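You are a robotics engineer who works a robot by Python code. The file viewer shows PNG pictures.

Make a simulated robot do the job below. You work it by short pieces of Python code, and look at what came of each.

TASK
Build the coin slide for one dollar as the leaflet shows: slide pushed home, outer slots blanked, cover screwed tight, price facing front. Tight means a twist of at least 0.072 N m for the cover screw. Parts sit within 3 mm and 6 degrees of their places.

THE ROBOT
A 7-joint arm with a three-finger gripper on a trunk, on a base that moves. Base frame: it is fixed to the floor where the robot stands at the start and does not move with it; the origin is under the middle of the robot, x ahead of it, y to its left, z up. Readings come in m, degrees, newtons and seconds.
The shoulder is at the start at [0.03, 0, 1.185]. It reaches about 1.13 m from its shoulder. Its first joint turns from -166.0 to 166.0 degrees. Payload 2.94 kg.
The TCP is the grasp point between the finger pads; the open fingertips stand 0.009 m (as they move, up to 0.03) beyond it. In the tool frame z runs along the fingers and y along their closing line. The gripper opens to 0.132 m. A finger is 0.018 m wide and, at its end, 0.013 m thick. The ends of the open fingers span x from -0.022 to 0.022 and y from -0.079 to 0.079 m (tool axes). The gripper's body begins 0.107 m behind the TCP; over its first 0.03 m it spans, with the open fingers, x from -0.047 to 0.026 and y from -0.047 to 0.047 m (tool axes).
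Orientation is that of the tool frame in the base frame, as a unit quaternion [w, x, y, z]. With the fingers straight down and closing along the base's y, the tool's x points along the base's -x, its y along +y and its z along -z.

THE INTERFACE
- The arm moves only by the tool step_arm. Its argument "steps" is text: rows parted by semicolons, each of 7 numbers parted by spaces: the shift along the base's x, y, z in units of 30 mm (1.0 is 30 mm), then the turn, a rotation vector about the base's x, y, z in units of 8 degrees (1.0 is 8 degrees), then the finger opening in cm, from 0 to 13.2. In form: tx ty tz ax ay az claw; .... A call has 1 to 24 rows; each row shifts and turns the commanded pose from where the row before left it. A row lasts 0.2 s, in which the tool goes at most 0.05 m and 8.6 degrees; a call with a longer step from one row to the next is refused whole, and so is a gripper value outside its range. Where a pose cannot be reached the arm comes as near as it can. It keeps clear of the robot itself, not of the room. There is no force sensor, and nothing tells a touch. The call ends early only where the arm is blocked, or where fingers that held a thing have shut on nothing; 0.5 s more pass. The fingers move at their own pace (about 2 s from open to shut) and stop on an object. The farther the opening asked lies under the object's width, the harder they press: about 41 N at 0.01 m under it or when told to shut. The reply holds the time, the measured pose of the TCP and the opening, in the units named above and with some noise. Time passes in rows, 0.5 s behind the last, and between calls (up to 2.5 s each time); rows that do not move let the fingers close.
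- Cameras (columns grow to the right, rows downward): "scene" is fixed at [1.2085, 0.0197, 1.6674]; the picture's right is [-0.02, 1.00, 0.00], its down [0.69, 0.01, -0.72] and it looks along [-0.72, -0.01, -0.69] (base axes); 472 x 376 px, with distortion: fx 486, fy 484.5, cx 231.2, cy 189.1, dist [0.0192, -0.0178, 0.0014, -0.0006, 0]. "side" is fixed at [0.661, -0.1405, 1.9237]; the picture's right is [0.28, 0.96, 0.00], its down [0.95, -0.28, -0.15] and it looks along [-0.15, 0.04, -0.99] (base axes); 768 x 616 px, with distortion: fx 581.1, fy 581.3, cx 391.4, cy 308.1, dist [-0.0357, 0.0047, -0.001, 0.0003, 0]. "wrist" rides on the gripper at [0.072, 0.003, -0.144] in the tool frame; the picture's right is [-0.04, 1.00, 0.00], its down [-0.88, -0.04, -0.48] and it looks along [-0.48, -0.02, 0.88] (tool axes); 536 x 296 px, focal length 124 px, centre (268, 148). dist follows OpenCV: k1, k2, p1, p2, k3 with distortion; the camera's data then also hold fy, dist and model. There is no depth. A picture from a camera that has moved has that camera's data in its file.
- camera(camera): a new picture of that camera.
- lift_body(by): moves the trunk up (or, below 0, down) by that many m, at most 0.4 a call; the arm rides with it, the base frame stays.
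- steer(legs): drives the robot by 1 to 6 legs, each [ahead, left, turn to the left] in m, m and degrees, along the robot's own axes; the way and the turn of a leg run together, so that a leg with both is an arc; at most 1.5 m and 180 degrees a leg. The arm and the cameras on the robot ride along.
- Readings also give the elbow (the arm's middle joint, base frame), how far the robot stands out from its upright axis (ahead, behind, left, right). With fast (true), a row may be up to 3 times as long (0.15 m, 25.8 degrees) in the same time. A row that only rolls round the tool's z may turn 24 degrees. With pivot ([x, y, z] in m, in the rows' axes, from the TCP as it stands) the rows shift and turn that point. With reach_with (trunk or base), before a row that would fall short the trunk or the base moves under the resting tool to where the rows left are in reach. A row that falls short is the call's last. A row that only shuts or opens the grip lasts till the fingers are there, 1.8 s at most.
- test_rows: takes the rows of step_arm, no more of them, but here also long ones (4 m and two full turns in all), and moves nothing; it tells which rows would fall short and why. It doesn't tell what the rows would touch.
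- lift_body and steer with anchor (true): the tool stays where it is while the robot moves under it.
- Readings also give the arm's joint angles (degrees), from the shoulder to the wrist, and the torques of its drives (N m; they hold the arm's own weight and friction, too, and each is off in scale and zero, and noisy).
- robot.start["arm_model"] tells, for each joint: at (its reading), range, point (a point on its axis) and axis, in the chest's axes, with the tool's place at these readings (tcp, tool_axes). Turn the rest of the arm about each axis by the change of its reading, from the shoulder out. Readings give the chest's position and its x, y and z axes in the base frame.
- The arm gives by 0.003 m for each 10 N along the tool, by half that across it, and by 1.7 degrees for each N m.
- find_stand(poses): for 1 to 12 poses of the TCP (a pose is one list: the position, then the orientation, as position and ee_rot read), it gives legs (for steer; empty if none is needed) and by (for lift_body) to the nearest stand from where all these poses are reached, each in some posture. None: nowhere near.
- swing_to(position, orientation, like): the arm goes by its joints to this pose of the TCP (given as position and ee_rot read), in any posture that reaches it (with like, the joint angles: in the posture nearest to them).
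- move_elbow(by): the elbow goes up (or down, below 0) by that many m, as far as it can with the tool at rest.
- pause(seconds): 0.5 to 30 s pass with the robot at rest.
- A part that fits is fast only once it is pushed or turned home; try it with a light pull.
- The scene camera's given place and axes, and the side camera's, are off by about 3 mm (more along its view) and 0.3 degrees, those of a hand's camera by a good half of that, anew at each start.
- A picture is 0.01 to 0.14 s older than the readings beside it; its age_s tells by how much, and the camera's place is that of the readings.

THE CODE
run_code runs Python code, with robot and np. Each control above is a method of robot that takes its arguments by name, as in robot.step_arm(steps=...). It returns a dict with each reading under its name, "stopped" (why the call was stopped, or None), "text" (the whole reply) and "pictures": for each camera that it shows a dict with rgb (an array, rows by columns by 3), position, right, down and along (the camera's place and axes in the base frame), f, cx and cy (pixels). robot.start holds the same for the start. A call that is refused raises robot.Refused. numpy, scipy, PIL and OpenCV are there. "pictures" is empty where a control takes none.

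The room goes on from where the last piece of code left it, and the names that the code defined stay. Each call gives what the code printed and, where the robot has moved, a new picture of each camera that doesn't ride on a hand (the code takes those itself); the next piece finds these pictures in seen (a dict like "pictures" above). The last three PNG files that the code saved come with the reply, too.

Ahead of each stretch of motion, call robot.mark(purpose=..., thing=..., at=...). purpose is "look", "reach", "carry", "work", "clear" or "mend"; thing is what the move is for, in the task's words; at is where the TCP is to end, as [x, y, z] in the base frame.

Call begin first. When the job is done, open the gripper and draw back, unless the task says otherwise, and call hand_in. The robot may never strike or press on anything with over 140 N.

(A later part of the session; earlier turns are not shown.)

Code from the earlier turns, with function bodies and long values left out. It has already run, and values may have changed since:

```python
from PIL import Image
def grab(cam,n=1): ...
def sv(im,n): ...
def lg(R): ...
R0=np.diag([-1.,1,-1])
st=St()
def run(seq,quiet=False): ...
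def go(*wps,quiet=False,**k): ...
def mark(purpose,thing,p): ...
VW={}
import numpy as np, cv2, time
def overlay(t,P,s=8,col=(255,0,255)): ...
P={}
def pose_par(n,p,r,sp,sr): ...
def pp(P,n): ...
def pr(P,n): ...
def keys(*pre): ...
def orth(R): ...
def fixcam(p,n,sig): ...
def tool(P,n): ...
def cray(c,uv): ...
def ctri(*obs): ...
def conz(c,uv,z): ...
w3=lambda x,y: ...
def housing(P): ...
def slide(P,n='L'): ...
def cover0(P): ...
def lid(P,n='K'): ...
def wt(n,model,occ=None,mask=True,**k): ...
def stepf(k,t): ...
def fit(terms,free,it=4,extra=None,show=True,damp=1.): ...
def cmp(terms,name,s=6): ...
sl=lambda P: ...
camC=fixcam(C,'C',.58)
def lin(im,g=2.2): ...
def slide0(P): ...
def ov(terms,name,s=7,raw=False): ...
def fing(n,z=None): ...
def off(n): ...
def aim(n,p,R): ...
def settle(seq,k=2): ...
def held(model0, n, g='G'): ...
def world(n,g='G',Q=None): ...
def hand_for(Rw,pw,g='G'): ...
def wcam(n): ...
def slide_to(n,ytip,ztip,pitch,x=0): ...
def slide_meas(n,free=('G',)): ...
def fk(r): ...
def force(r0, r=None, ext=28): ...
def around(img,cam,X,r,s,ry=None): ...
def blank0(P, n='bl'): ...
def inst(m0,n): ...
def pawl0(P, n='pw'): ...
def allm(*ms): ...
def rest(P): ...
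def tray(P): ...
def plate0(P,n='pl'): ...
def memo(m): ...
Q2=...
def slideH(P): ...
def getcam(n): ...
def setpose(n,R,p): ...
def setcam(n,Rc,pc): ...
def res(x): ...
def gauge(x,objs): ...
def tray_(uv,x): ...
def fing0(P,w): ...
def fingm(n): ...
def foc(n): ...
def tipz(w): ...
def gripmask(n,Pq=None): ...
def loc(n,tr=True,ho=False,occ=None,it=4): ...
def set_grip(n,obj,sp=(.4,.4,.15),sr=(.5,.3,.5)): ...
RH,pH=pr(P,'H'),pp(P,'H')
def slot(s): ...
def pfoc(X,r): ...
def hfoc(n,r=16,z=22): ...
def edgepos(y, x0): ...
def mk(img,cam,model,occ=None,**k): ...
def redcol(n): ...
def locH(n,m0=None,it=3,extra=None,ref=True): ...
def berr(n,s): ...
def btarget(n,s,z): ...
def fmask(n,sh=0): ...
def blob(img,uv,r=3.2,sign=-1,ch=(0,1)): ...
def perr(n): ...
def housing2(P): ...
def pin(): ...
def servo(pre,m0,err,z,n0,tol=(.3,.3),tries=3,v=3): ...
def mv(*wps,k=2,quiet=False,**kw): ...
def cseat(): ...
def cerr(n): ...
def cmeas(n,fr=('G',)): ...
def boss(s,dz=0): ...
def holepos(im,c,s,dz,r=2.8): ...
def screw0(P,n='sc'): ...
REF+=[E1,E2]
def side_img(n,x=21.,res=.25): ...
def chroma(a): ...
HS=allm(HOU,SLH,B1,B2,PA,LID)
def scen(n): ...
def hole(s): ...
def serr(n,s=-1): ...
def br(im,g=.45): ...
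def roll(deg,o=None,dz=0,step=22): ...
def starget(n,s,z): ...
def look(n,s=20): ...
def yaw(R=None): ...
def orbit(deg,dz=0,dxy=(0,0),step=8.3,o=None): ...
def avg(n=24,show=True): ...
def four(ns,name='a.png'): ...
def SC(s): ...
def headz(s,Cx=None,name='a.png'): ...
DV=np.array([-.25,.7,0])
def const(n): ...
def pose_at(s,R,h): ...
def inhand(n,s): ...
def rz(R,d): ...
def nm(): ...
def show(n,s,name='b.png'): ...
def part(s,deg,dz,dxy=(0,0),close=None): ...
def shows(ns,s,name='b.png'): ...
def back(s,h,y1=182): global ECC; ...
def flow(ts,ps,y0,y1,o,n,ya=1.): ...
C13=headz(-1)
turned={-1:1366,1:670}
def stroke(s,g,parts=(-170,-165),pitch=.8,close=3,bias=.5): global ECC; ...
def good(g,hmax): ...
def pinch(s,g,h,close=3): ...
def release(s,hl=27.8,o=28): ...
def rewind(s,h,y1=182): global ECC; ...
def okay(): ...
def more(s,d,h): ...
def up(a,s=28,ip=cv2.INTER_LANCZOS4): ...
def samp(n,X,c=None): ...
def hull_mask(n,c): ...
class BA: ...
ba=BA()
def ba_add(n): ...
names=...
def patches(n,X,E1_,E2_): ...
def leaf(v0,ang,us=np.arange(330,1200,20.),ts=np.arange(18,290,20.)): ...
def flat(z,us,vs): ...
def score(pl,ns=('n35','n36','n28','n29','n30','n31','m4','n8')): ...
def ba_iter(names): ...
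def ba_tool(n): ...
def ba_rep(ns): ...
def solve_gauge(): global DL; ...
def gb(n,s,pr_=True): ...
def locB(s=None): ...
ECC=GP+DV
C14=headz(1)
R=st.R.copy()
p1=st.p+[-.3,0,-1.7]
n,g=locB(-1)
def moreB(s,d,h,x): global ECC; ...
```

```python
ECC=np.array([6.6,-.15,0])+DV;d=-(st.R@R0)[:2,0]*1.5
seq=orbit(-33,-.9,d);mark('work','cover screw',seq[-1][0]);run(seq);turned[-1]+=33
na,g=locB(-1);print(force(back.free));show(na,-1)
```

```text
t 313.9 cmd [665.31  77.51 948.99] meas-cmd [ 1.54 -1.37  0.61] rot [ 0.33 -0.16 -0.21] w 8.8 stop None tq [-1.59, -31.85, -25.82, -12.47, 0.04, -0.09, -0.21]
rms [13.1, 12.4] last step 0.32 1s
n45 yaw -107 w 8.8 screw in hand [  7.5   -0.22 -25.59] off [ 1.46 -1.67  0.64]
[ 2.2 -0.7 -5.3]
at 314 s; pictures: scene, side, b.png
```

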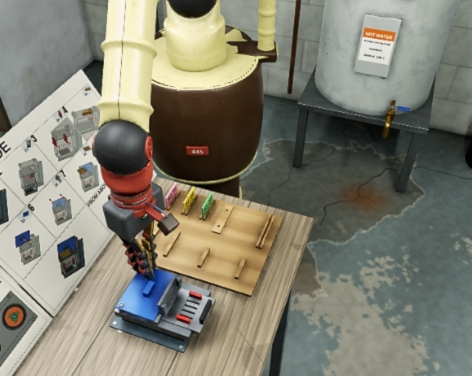

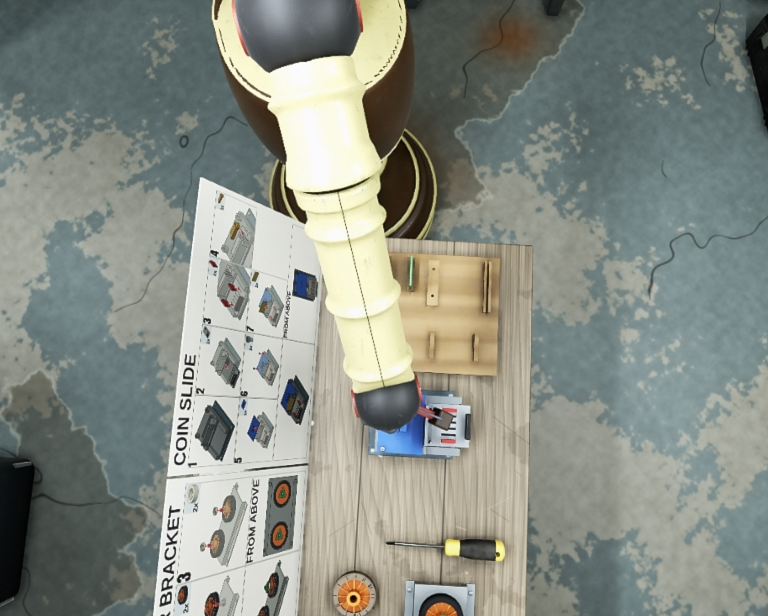

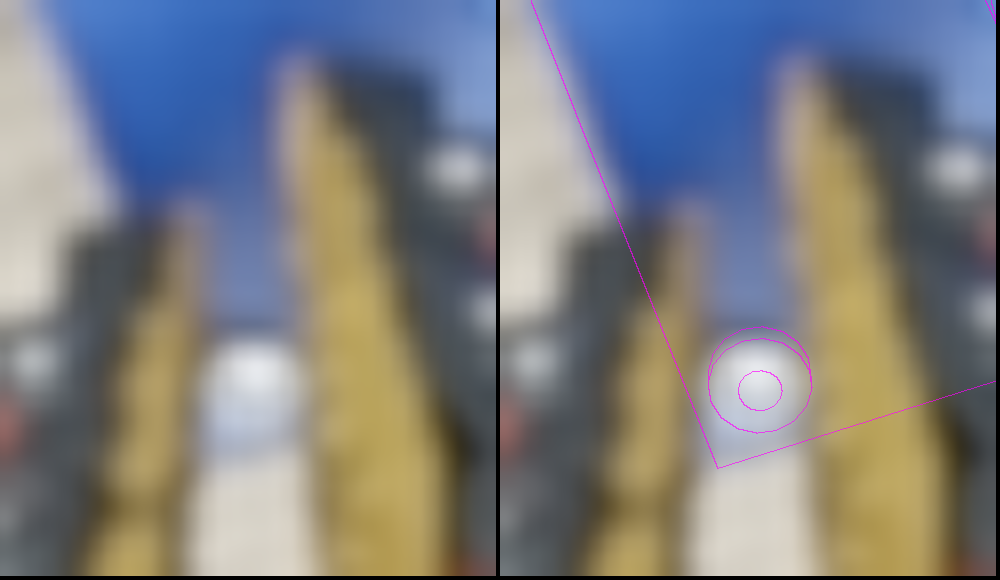

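```python
ims=[]
for n in('n30','n44','n45'):
    t=wt(n,HS,mask=False,focus=[pH+RH@[x,y,z] for x in(-36,36) for y in(66,84) for z in(8,42)]);t['raw']=br(t['raw'],.7);ims.append(np.hstack([overlay(dict(t,img=t['raw'],model=lambda P:[]),P,8),overlay(dict(t,img=t['raw']),P,8)]))
w=max(i.shape[1] for i in ims);sv(np.vstack([np.pad(i,((0,4),(0,w-i.shape[1]),(0,0))) for i in ims]),'a.png')
# leaflet mosaic
e2=np.array([0,-np.sin(np.radians(27.5)),np.cos(np.radians(27.5))])
def leafimg(u0,u1,t0,t1,res=.25):
    Ug,Tg=np.meshgrid(np.arange(u0,u1,-res),np.arange(t1,t0,-res));X=np.stack([Ug,-59+Tg*e2[1],868+Tg*e2[2]],-1)
    c=X[X.shape[0]//2,X.shape[1]//2];k=np.argsort(np.linalg.norm(ba.X0-c,axis=1))[:12];X=X+np.median(((ba.X-ba.X0)*ba.N).sum(1)[k])*ba.N[k[0]]
    acc=0;W=0
    for n in names:
        x,y=samp(n,X,ba.cam[n]);x=np.clip(x,-9,600);y=np.clip(y,-9,400);ok=(x>1)&(x<534)&(y>1)&(y<294)&(cv2.remap(ba.msk[n],x,y,1)<.1)
        if ok.mean()<.95: continue
        J=np.array([[np.gradient(a,axis=b)[ok].mean() for b in(0,1)] for a in(x,y)]);w=np.linalg.svd(J)[1][1]**6*ok
        acc=acc+cv2.remap(VW[n]['rgb'],x,y,cv2.INTER_LANCZOS4)*w[...,None];W=W+w
    I=(acc/W[...,None]).astype(np.float32);return np.clip(I+1.5*(I-cv2.GaussianBlur(I,(0,0),4)),0,255)
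sv(leafimg(780,660,10,120,.14),'b.png');sv(leafimg(580,460,115,225,.14),'c.png')
print({k:round(v,2) for k,v in P.items() if k.startswith('q_')},pp(P,'Q2'),lg(pr(P,'Q2')),pp(P,'Q1'),pp(P,'Q3'))
```

```text
Traceback (most recent call last):
  File "code146", line 17, in <module>
    sv(leafimg(780,660,10,120,.14),'b.png');sv(leafimg(580,460,115,225,.14),'c.png')
                                               ~~~~~~~^^^^^^^^^^^^^^^^^^^^^
  File "code146", line 16, in leafimg
    I=(acc/W[...,None]).astype(np.float32);return np.clip(I+1.5*(I-cv2.GaussianBlur(I,(0,0),4)),0,255)
           ~^^^^^^^^^^
TypeError: 'int' object is not subscriptable
at 314 s; pictures: a.png, b.png
```

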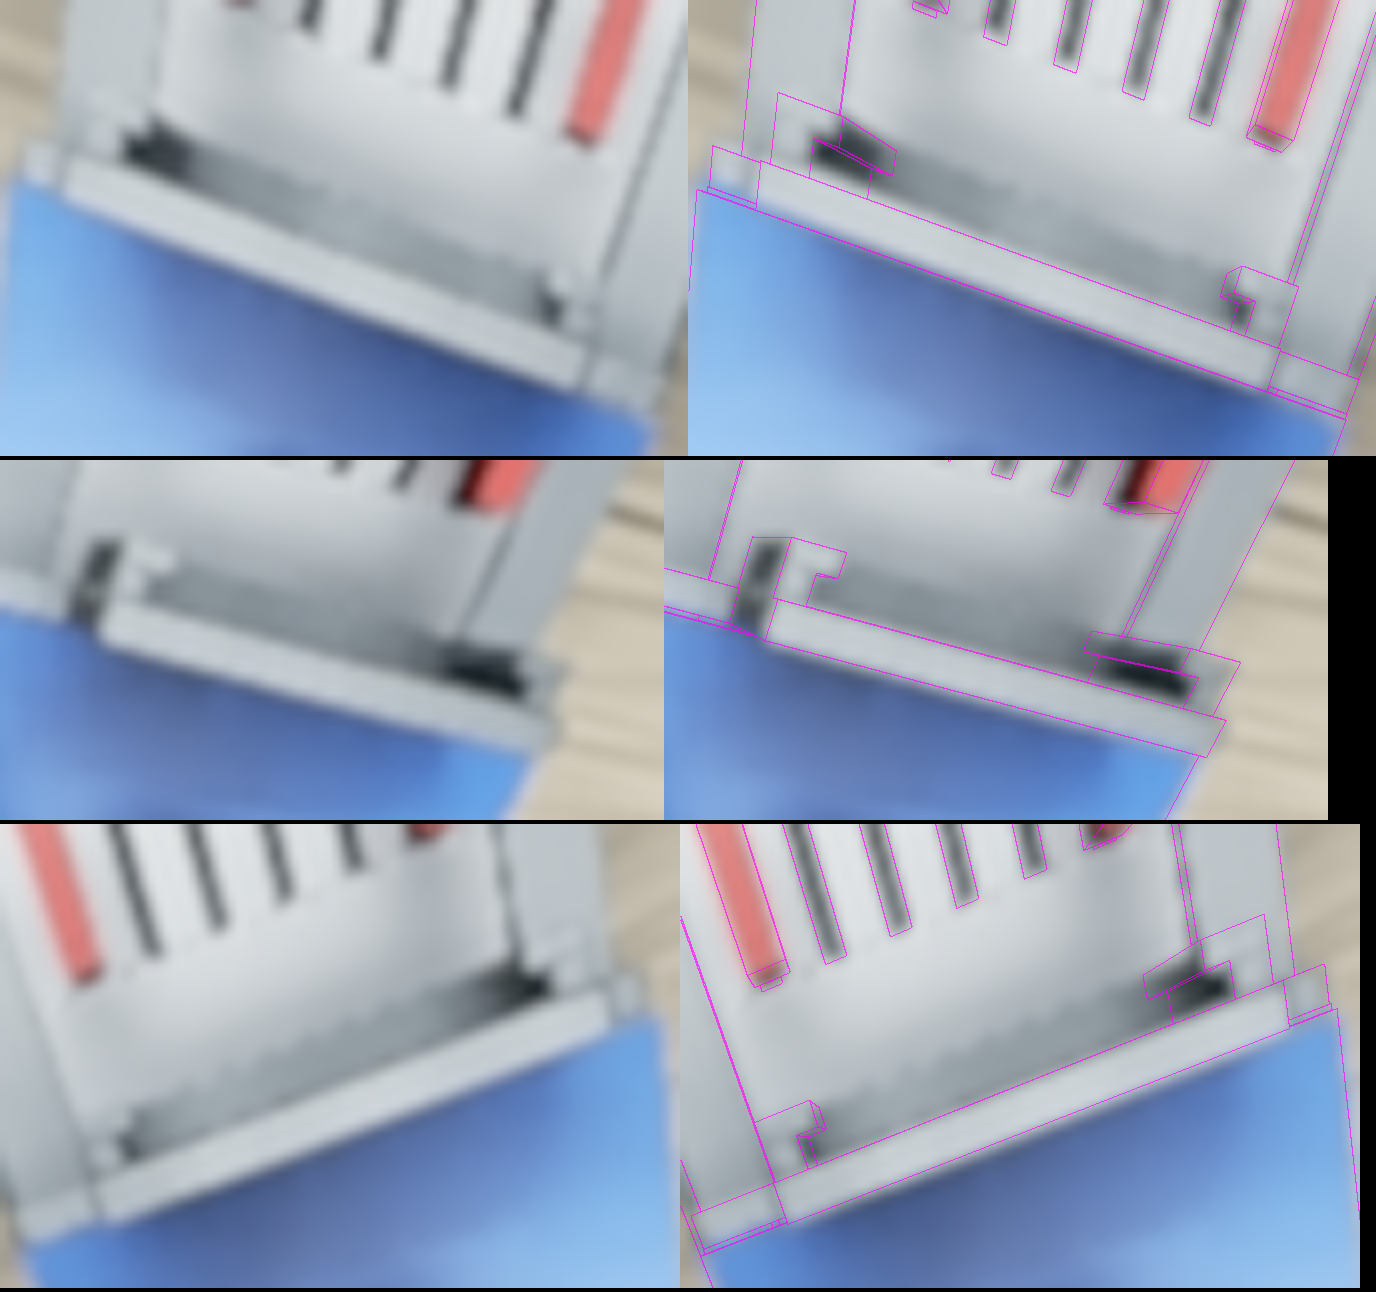

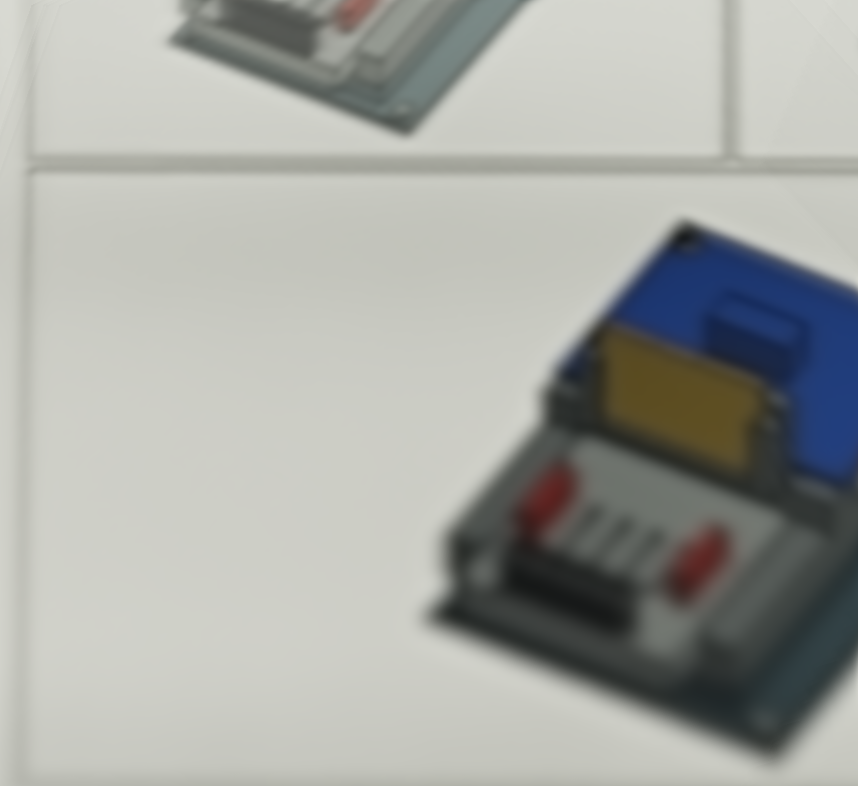

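```python
I=leafimg(730,635,10,95,.075);sv(br(I,.6),'b.png')
print({k:round(v,2) for k,v in P.items() if k.startswith('q_')},pp(P,'Q2'),lg(pr(P,'Q2')),pp(P,'Q1'),pp(P,'Q3'))
t=mk(C13,camC,HS,focus=[pH+RH@[x,y,z] for x in(-36,36) for y in(66,84) for z in(0,42)]);t['raw']=br(t['raw'],.6);ov([t],'a.png',16,raw=True)
```

```text
{'q_l': 27.89, 'q_w': 1.78, 'q_h': 36.26} [439.0154  59.4141 907.5552] [-1.2007  0.0003 -0.6968] [438.8707  15.3545 907.5645] [439.7866 103.3769 907.5398]
at 314 s; pictures: b.png, a.png
```

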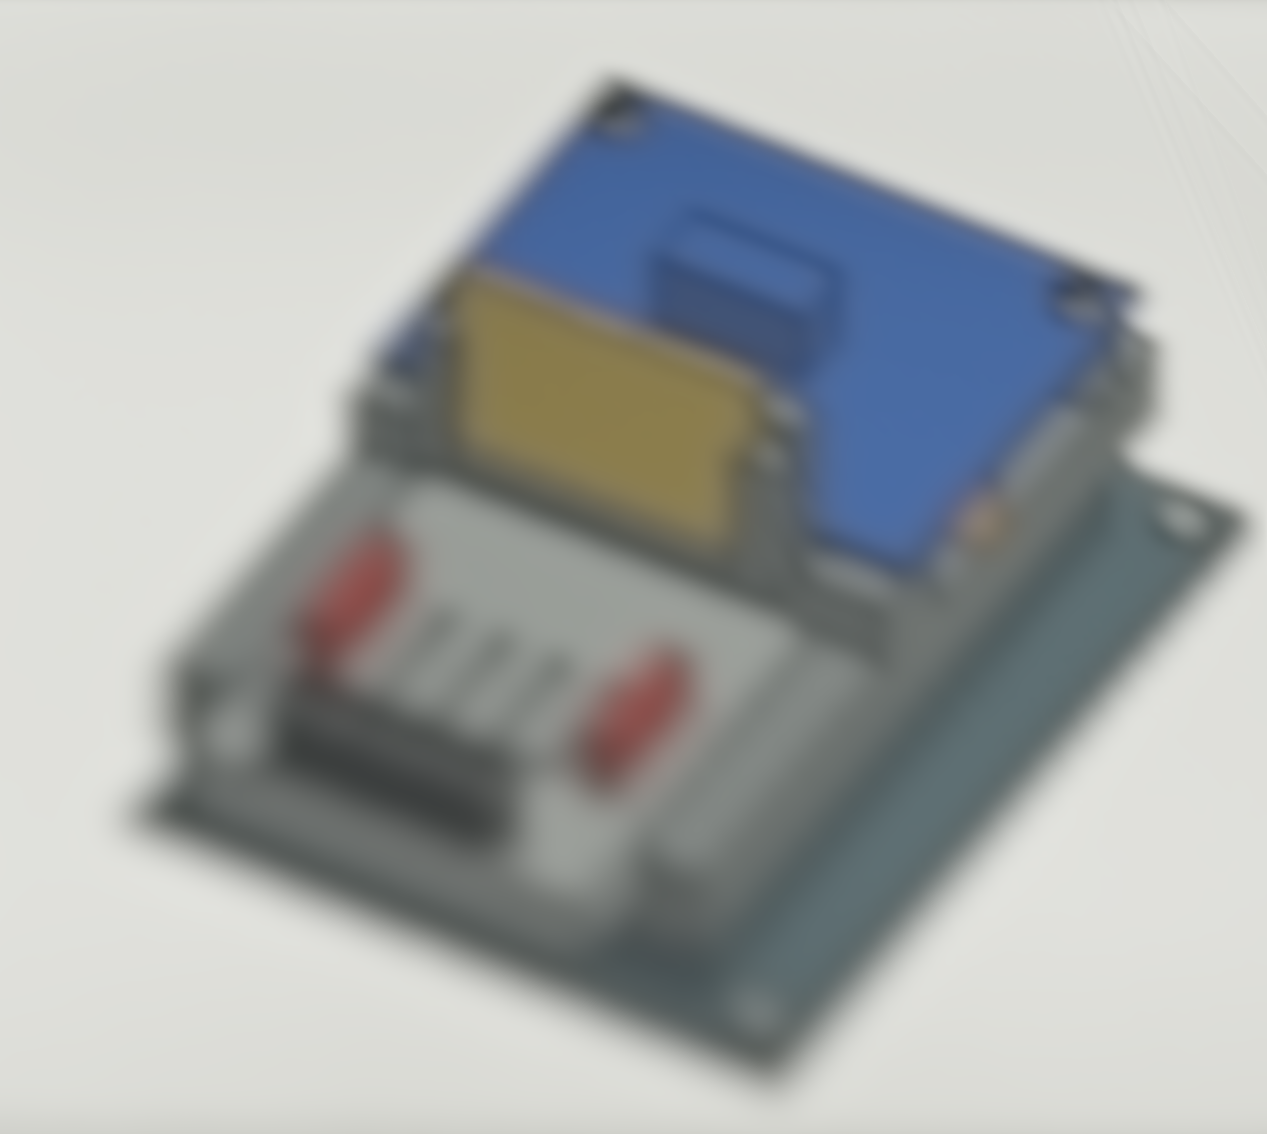

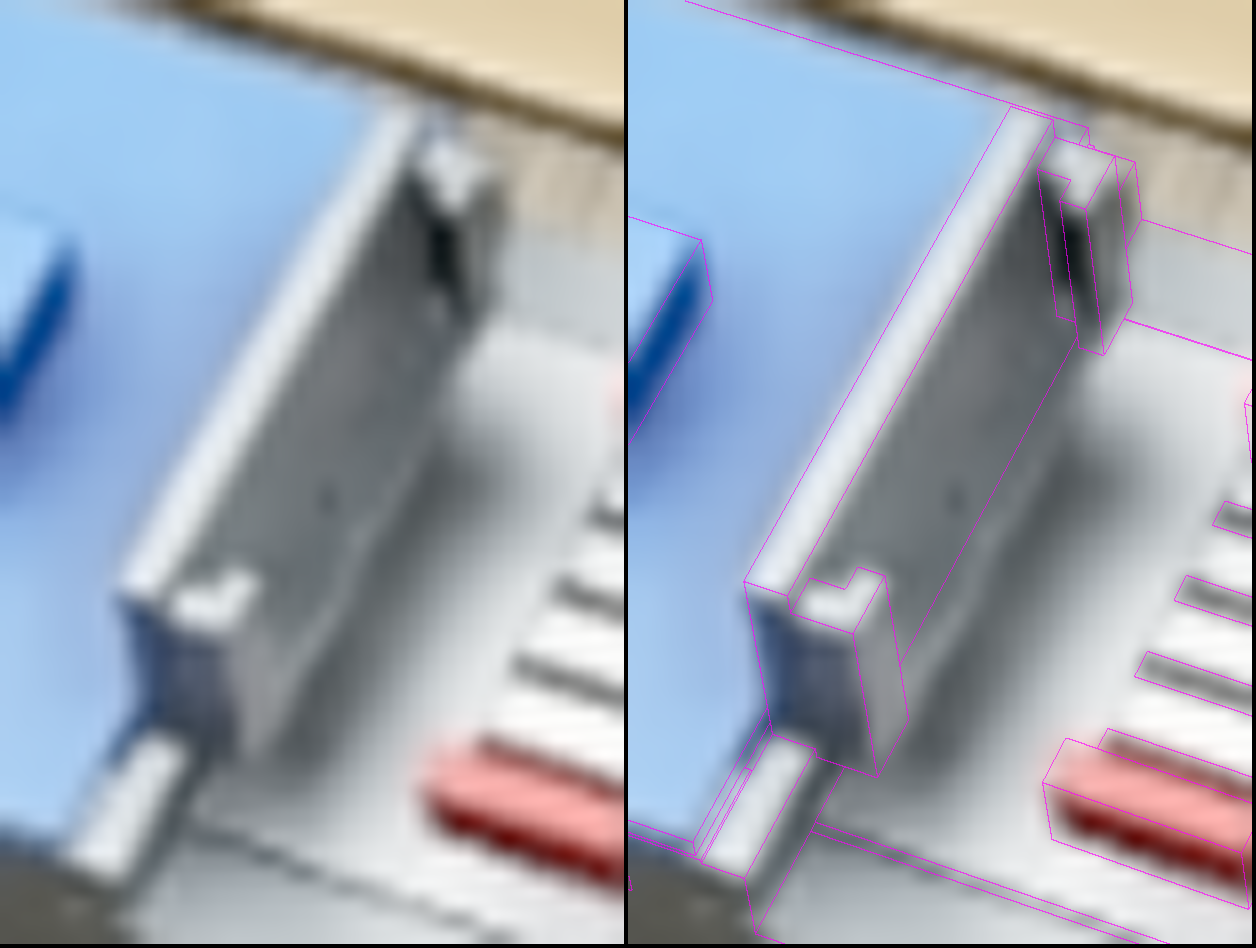

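```python
R=st.R.copy();p0=st.p.copy();mark('clear','cover screw',p0)
run([(p0,R,16)],quiet=True)
pQ=pp(P,'Q2');pk=pQ+[0,0,19.4]-np.array([.6,1.2,-1.1])
seq=flow([0,.15,.3,.8,1],[p0,p0+[-3,0,13],p0+[-40,-3,20],pk+[22,1,26],pk+[0,0,10]],yaw(),-.4,16,15,.93)
mark('reach','price plate',pk);run(settle(seq,1))
t=loc('q1');R,p=tool(P,'q1');print(((R@R0).T@(pQ-p)).round(2))
t=wt('q1',allm(*REF),mask=False,focus=pfoc(pQ,36));ov([t],'b.png',8,raw=True)
P['zA']=4.3;C15=headz(-1,grab('scene',16));S15=grab('side',12)
A=C13['rgb'][257:275,135:153];B=C15['rgb'][257:275,135:153];A2=C14['rgb'][295:313,112:130];B2_=C15['rgb'][295:313,112:130]
Image.fromarray(np.vstack([np.hstack([up(A),up(B),up(128+3*(B-A))]),np.hstack([up(A2),up(B2_),up(128+3*(B2_-A2))])])).save('c.png')
```

```text
t 318.6 cmd [438.42  58.21 938.06] meas-cmd [-0.4  -1.19 -0.56] rot [ 0.26 -0.19 -0.32] w 15.6 stop None tq [-0.69, -17.58, -19.61, -7.85, -0.08, -0.43, -0.29]
rms [8.0] last step 0.16 1s
q1 tcp [439.92  58.08 938.5 ] off [ 1.5  -0.13  0.45] [ 0.23 -0.22 -0.26] vs reading [1.58 0.91 0.34]
[ -1.04   1.2  -30.95]
head uv [143.29 266.7 ] hole uv [144.23 268.03] model [143.99 268.06] px/mm [-0.066 -0.322] height 4.50 (by hole 4.55)
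at 319 s; pictures: scene, side, b.png, a.png, c.png
```

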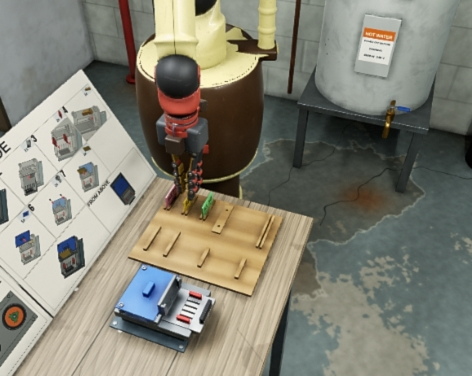

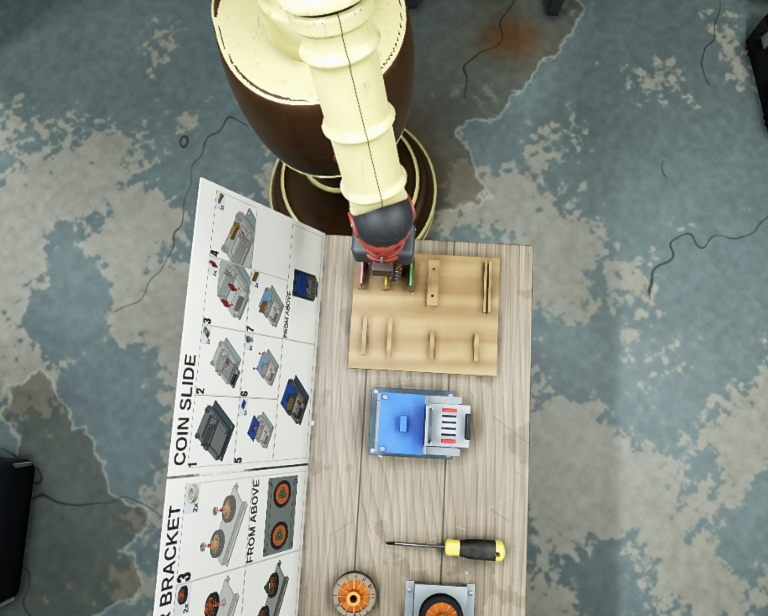

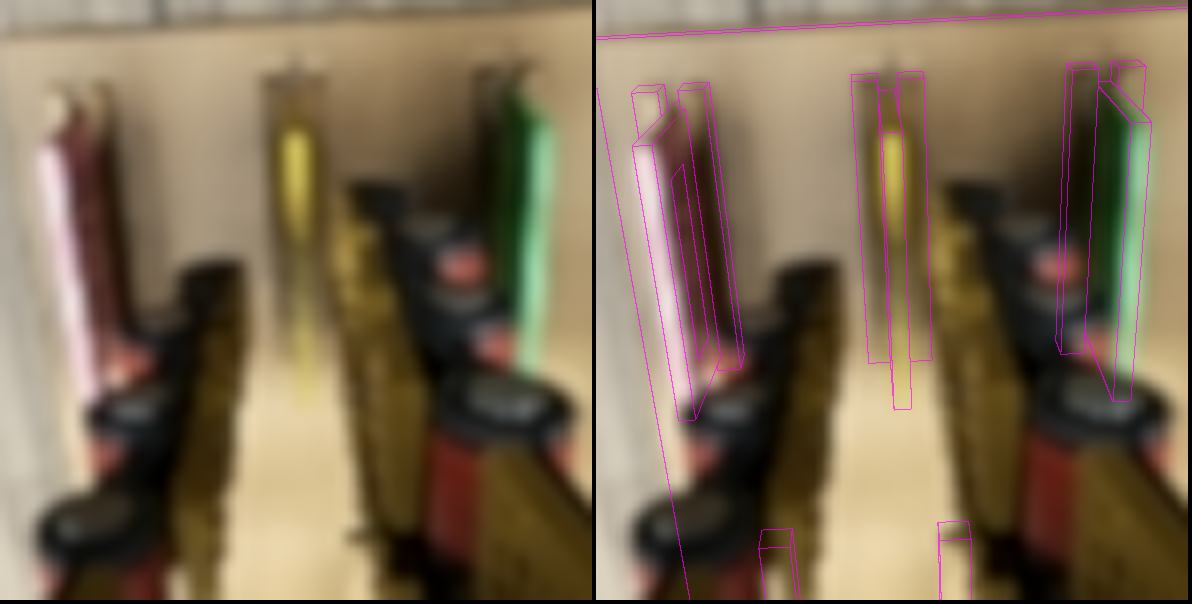

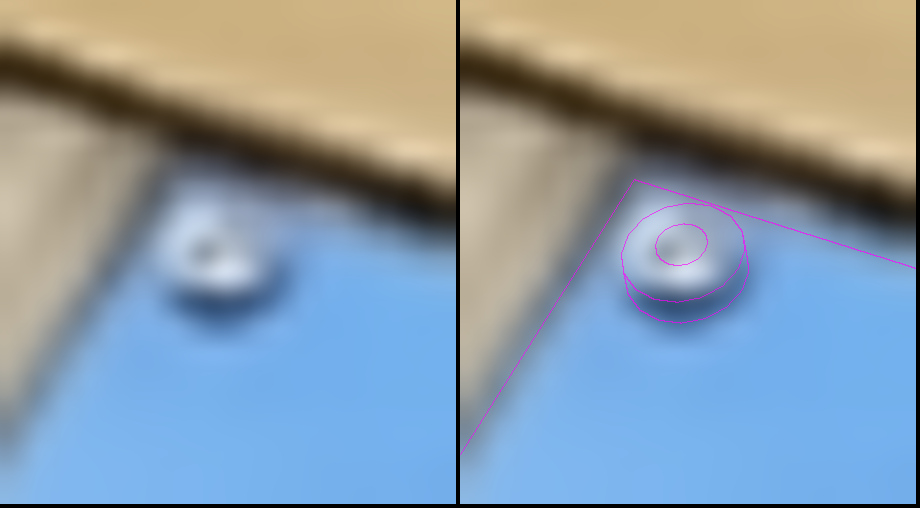

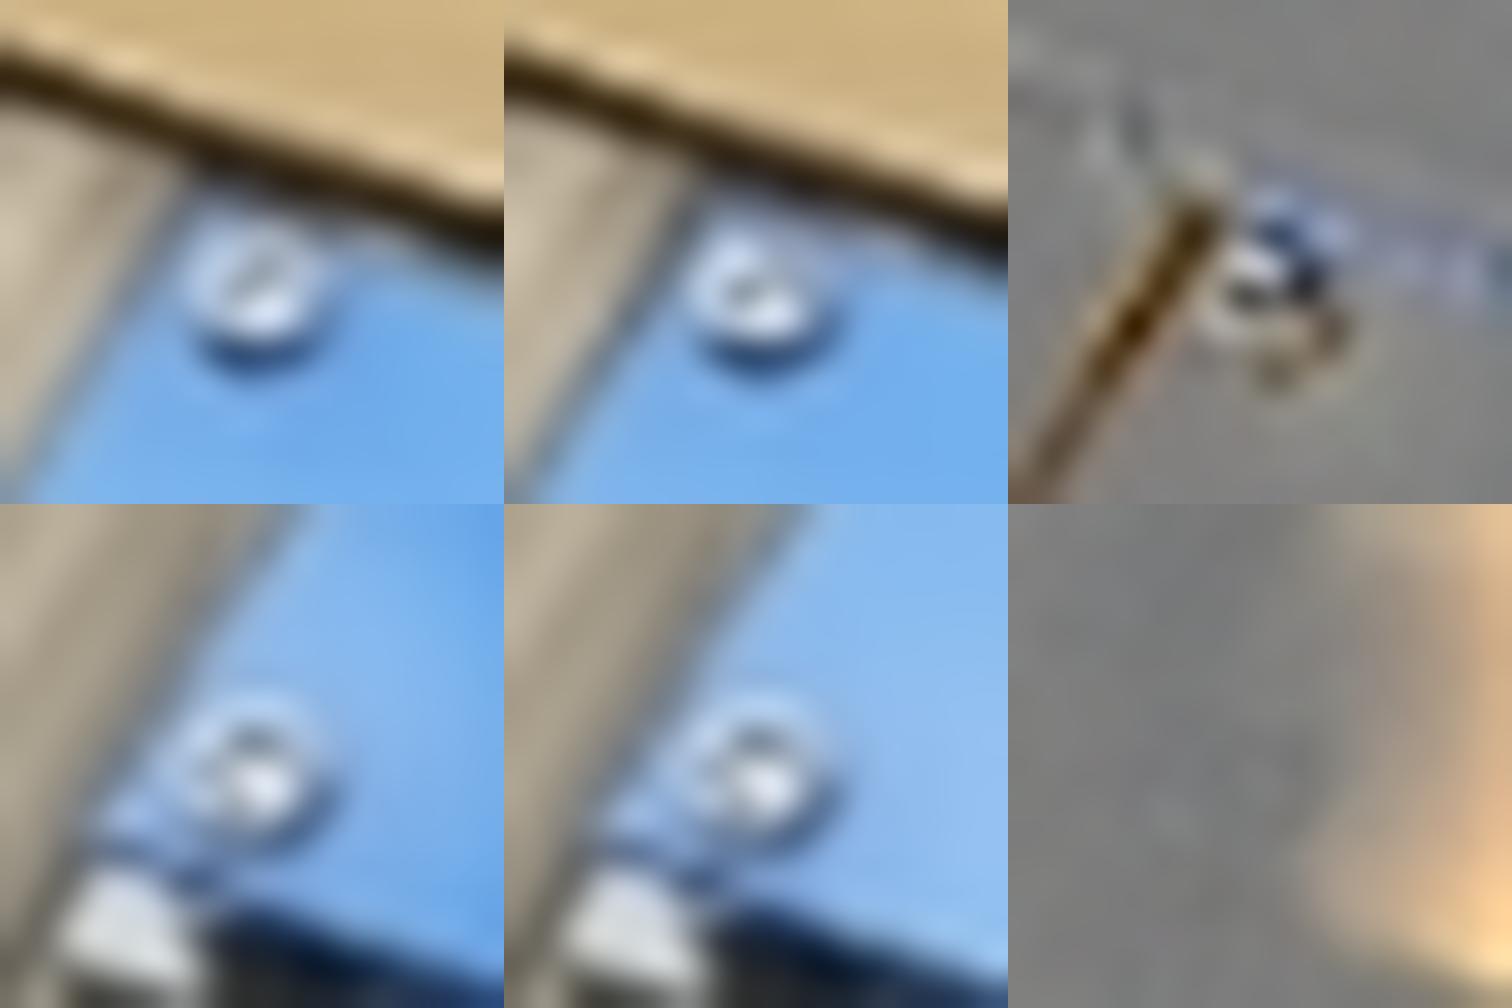

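```python
mv((st.p+[-.7,1.2,-10.8],None,12,4),k=1)
t=loc('q2');R,p=tool(P,'q2');print(((R@R0).T@(pQ-p)).round(2))
import io,contextlib
def addB(*ns,it=5):
    for n in ns: ba_add(n);names.append(n)
    with contextlib.redirect_stdout(io.StringIO()):
        for i in range(it): ba_iter(names)
        solve_gauge()
    for n in ns:
        R,p=ba_tool(n);R2,p2=tool(P,n);print(n,ba.k[n],'BA tcp',p.round(2),'minus model',(p-p2).round(2),lg(R@R2.T).round(2))
addB('o1','o2','o3','q1','q2',it=6);print(DL)
t=wt('q2',allm(*REF),mask=False,focus=pfoc(pQ,26));ov([t],'b.png',10,raw=True)
Cx=grab('scene',10);t=mk(Cx,camC,allm(*REF),focus=pfoc(pQ,26));t['raw']=br(t['raw'],.7);ov([t],'a.png',12,raw=True)
```

```text
t 319.6 cmd [437.72  59.41 927.26] meas-cmd [ 0.48 -1.7   0.34] rot [ 0.28 -0.3  -0.32] w 12.2 stop None tq [-1.82, -18.38, -18.83, -8.15, -0.15, -0.59, -0.19]
rms [7.4] last step 0.07 1s
q2 tcp [439.62  58.34 928.63] off [ 1.9  -1.08  1.37] [ 0.28 -0.28 -0.27] vs reading [1.22 0.84 0.55]
[ -0.71   0.96 -21.08]
o1 82 BA tcp [430.23 154.12 916.28] minus model [ 2.2   1.18 -0.23] [ 0.11 -0.17 -0.09]
o2 61 BA tcp [429.51 153.46 905.49] minus model [2.12 1.15 0.1 ] [ 0.04 -0.15 -0.05]
o3 60 BA tcp [429.8  153.73 905.41] minus model [ 2.27  1.16 -0.04] [ 0.06 -0.19 -0.06]
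q1 79 BA tcp [442.34  59.16 938.  ] minus model [ 2.42  1.07 -0.51] [-0.02  0.04  0.09]
q2 76 BA tcp [441.78  59.47 928.04] minus model [ 2.16  1.13 -0.59] [0.   0.04 0.1 ]
{-1: array([0.9599, 0.7731, 0.    ]), 1: array([-0.179 ,  0.6055,  0.    ])}
at 320 s; pictures: scene, side, b.png, a.png
```

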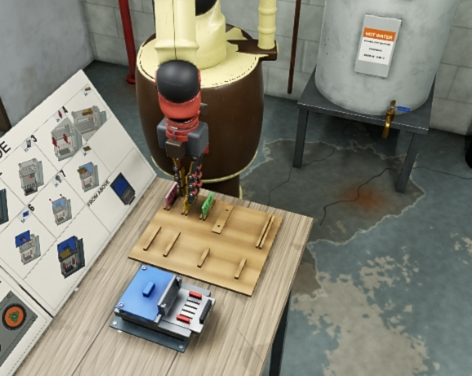

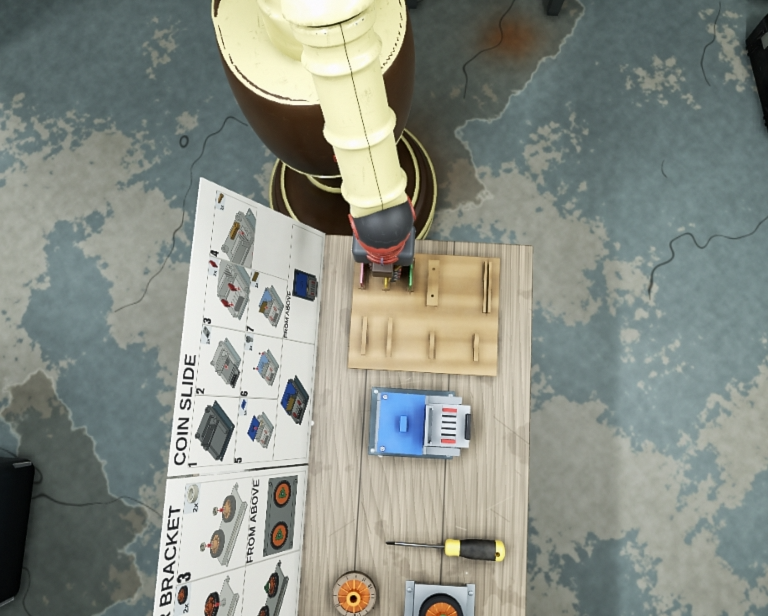

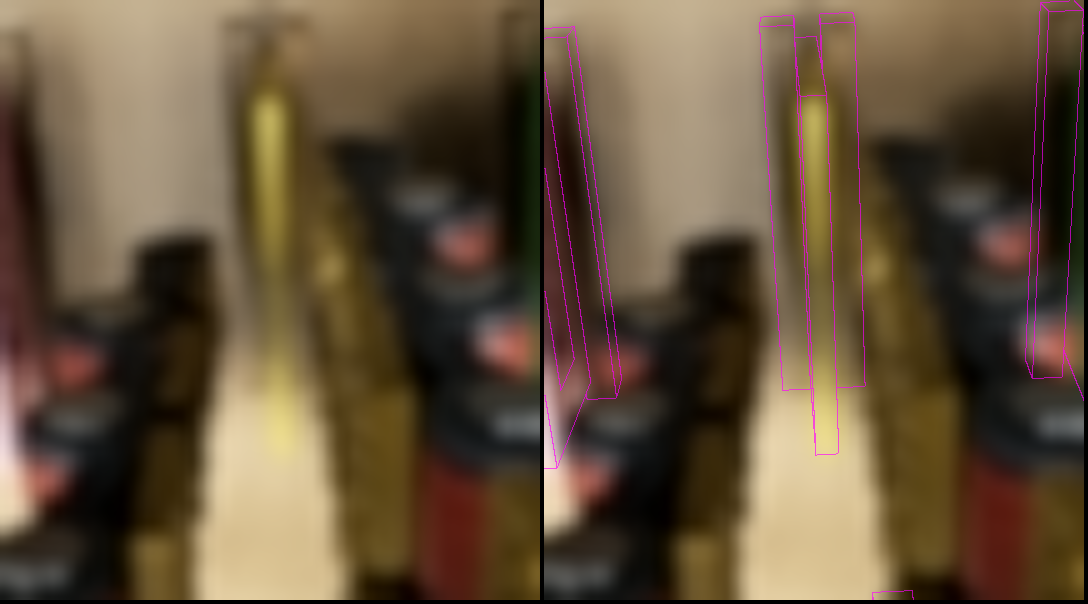

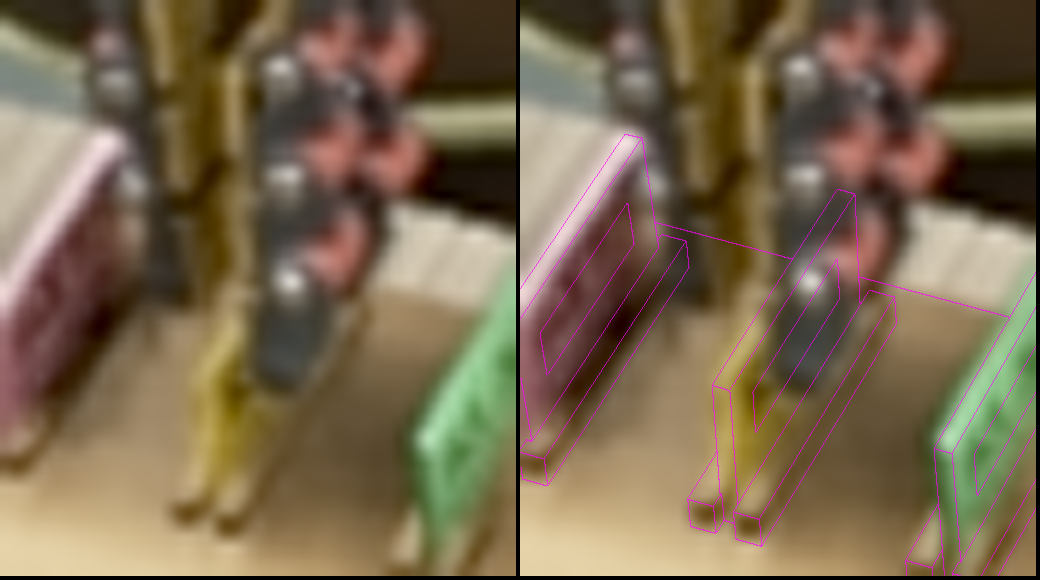

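```python
p1=st.p+[-.2,.9,-1.1];R=st.R.copy();r0=st.r
run([(p1,R,12),(p1,R,0)])
t=loc('q3');R,p=tool(P,'q3');print(((R@R0).T@(pQ-p)).round(2),force(r0));addB('q3')
t=wt('q3',allm(*REF),mask=False,focus=pfoc(pQ,26));ov([t],'b.png',10,raw=True)
Cx=grab('scene',10);t=mk(Cx,camC,allm(*REF),focus=pfoc(pQ,26));t['raw']=br(t['raw'],.7);ov([t],'a.png',12,raw=True)
```

```text
t 320.9 cmd [437.52  60.31 926.16] meas-cmd [ 1.83 -1.03  1.64] rot [ 0.21  0.15 -0.44] w 2.5 stop None tq [-0.89, -18.16, -19.46, -7.98, -0.2, -0.57, -0.28]
rms [7.3] last step 0.04 1s
q3 tcp [439.43  60.03 927.84] off [ 1.92 -0.29  1.69] [ 0.16  0.12 -0.22] vs reading [0.23 0.68 0.14]
[ -0.37  -0.68 -20.29] [-0.2  0.7 -0.5]
q3 75 BA tcp [441.17  61.05 927.09] minus model [ 1.74  1.03 -0.76] [ 0.07 -0.01  0.03]
at 321 s; pictures: scene, side, b.png, a.png
```

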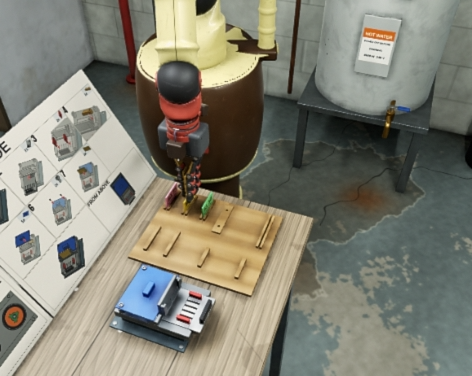

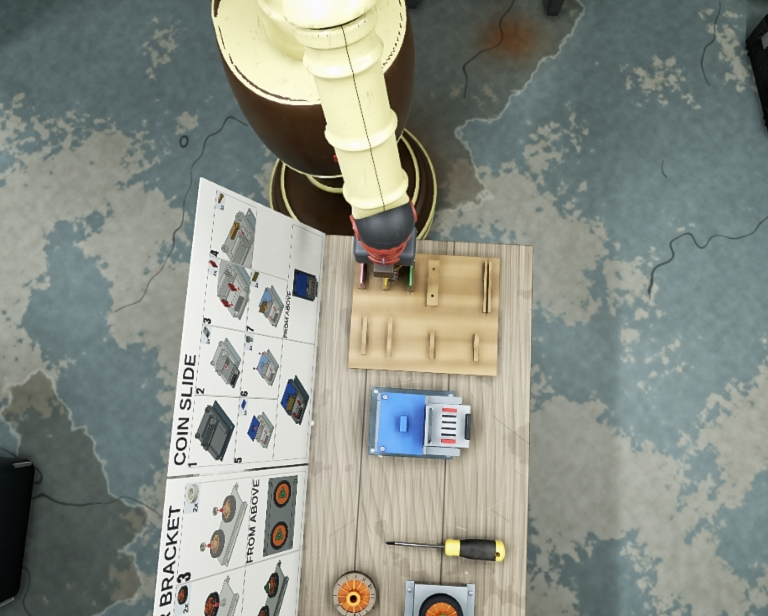

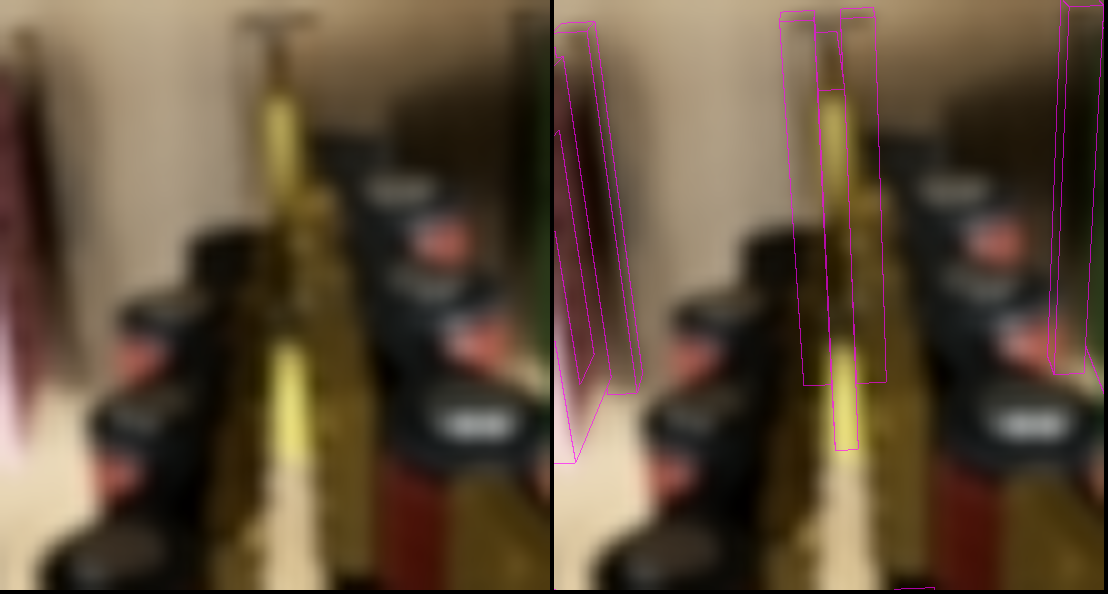

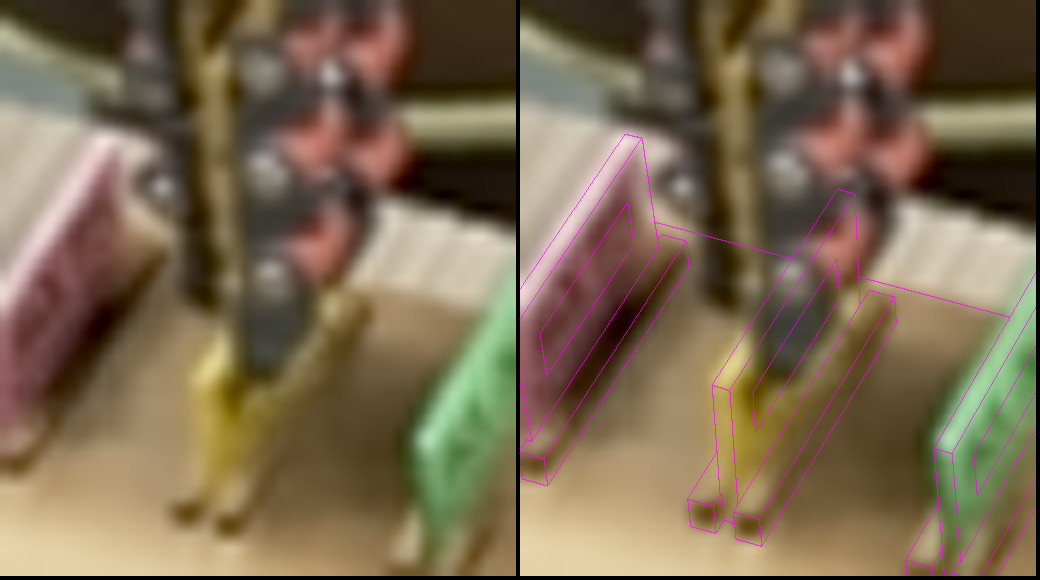

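```python
set_grip('q3','Q2');REF.remove(Q2)
P['G_y']=-.15;P['G_rx']=0;P['G_rz']=0;P['G_x']=.1;P['G_z']=-19.6
def seat(z=48.): return pH+RH@[0,75.6,z]
pl=seat(41.4+36.3+12)+[0,0,19.6]-np.array([.8,0,0]);R=st.R.copy()
mark('carry','price plate',seat()+[0,0,19.6])
go((st.p+[0,0,13],None,None,4.4));loc('q4')
print(force(r0))
t=wt('q4',allm(*REF,held(plate0,'q4')),mask=False,focus=pfoc(pQ+[0,0,13],30));t['raw']=br(t['raw'],.8);ov([t],'b.png',8,raw=True)
Cx=grab('scene',10);t=mk(Cx,camC,allm(*REF,held(plate0,'q4')),focus=pfoc(pQ,26));t['raw']=br(t['raw'],.7);ov([t],'a.png',12,raw=True)
```

```text
grip [ -0.3656  -0.6754 -20.2854] [-1.3622 -0.1284 -0.0757]
t 321.9 cmd [437.52  60.31 939.16] meas-cmd [ 0.75 -0.98  0.84] rot [ 0.21  0.15 -0.44] w 2.5 stop None tq [-1.48, -18.06, -20.0, -7.88, -0.28, -0.45, -0.4]
rms [7.6] last step 0.08 1s
q4 tcp [439.29  59.72 940.96] off [ 1.77 -0.6   1.81] [ 0.24  0.15 -0.23] vs reading [0.84 0.57 0.68]
[ 0.1  1.  -1.4]
at 322 s; pictures: scene, side, b.png, a.png
```

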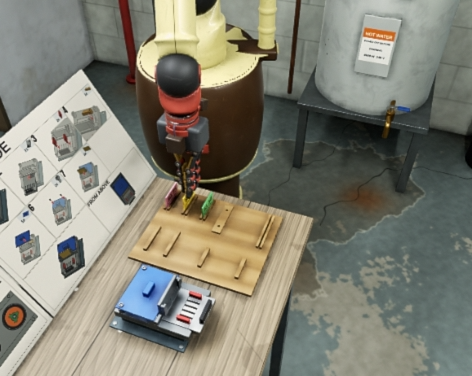

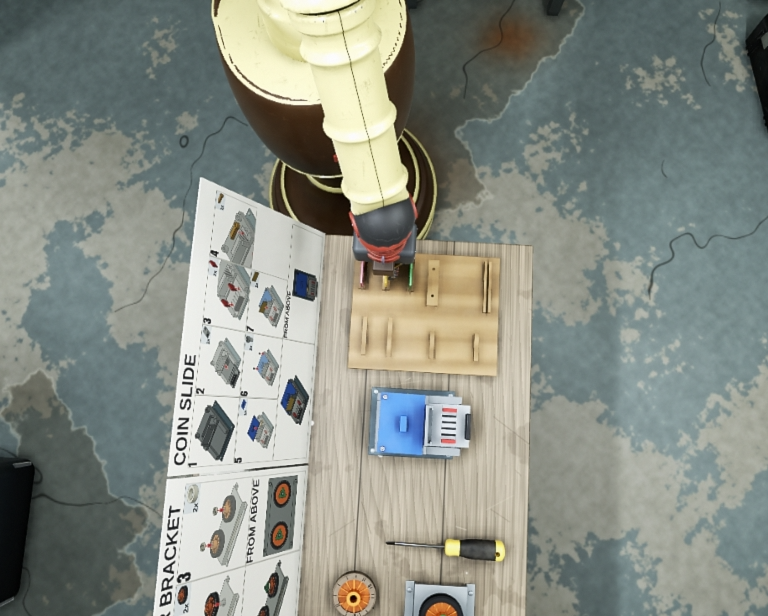

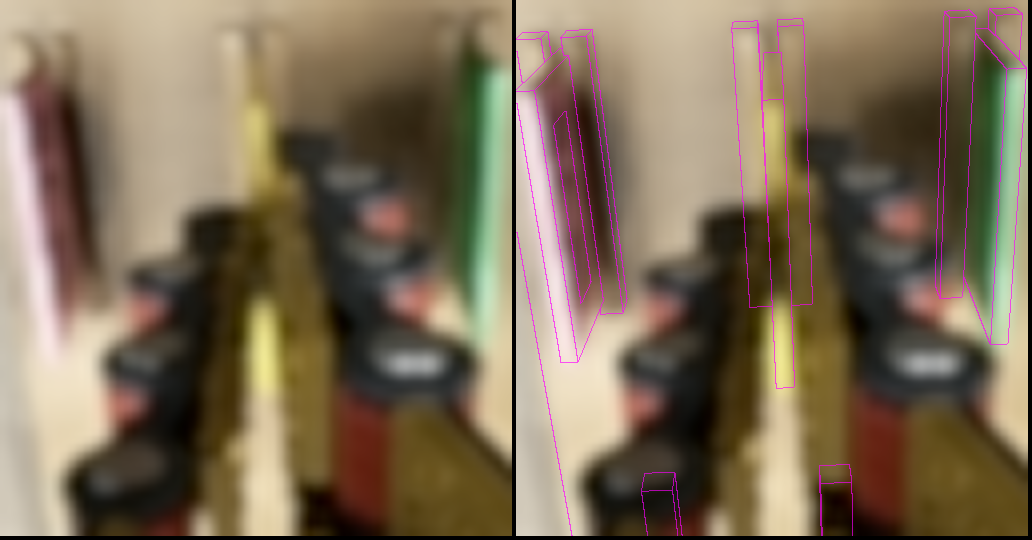

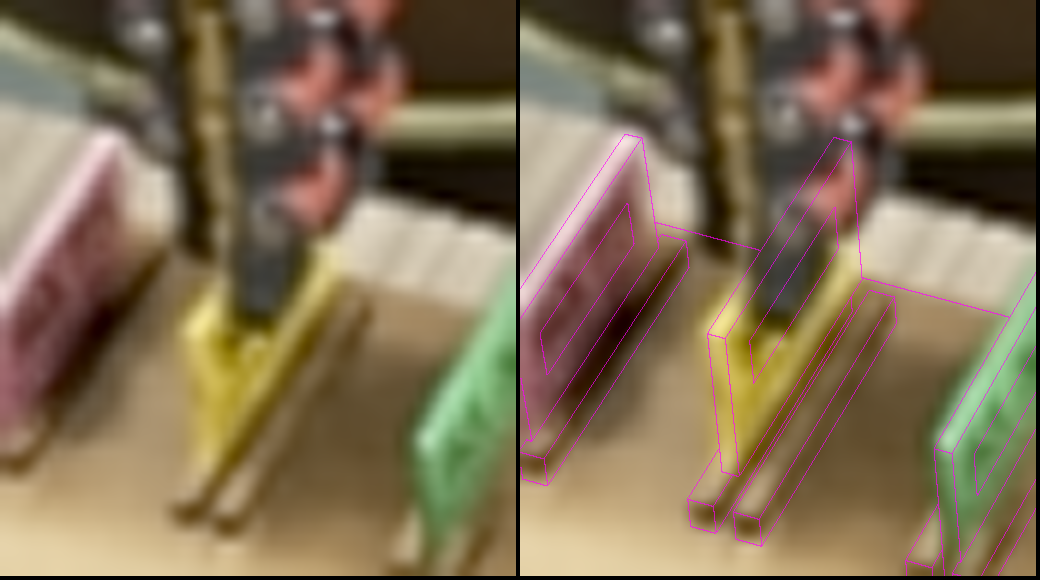

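```python
p0=st.p.copy();pl=seat(41.4+36.3+9)+[0,1,19.6]-np.array([.8,0,0.3])
seq=flow([0,.25,.6,.85,1],[p0,p0+[45,5,42],pl+[-95,-24,9],pl+[-13,-1,8],pl],yaw(),0.,0,13,.9)
print([np.linalg.norm(b[0]-a[0]).round() for a,b in zip(seq,seq[1:])])
run(settle(seq,1));r0=st.r
locH('q5',plate0);addB('q5')
def qlook(n):
    Cx=grab('scene',12);Sx=grab('side',8);VW[n]['C']=Cx;VW[n]['S']=Sx;Rw,pw=world(n)
    F=[pH+RH@[x,y,z] for x in(-36,36) for y in(66,84) for z in(20,42)]+[pw+[x,0,4] for x in(-30,30)];M=allm(HS,held(plate0,n))
    t=wt(n,M,mask=False,focus=F);t['raw']=br(t['raw'],.8);ov([t],'b.png',12,raw=True)
    t=mk(Cx,camC,M,focus=F);t['raw']=br(t['raw'],.8);ov([t],'a.png',13,raw=True)
qlook('q5')
```

```text
[np.float64(19.0), np.float64(21.0), np.float64(24.0), np.float64(33.0), np.float64(37.0), np.float64(36.0), np.float64(31.0), np.float64(31.0), np.float64(29.0), np.float64(19.0), np.float64(10.0), np.float64(7.0)]
t 325.1 cmd [ 707.    145.31 1015.08] meas-cmd [-0.56 -2.55  1.32] rot [ 0.28 -0.3  -0.61] w 2.5 stop None tq [-0.85, -31.46, -24.36, -11.83, -0.27, -0.67, -0.42]
rms [12.0, 6.2] last step 0.11 1s
q5 207 BA tcp [ 707.78  143.36 1016.15] minus model [ 1.43 -0.33 -0.98] [ 0.09 -0.02 -0.06]
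at 325 s; pictures: scene, side, b.png, a.png
```

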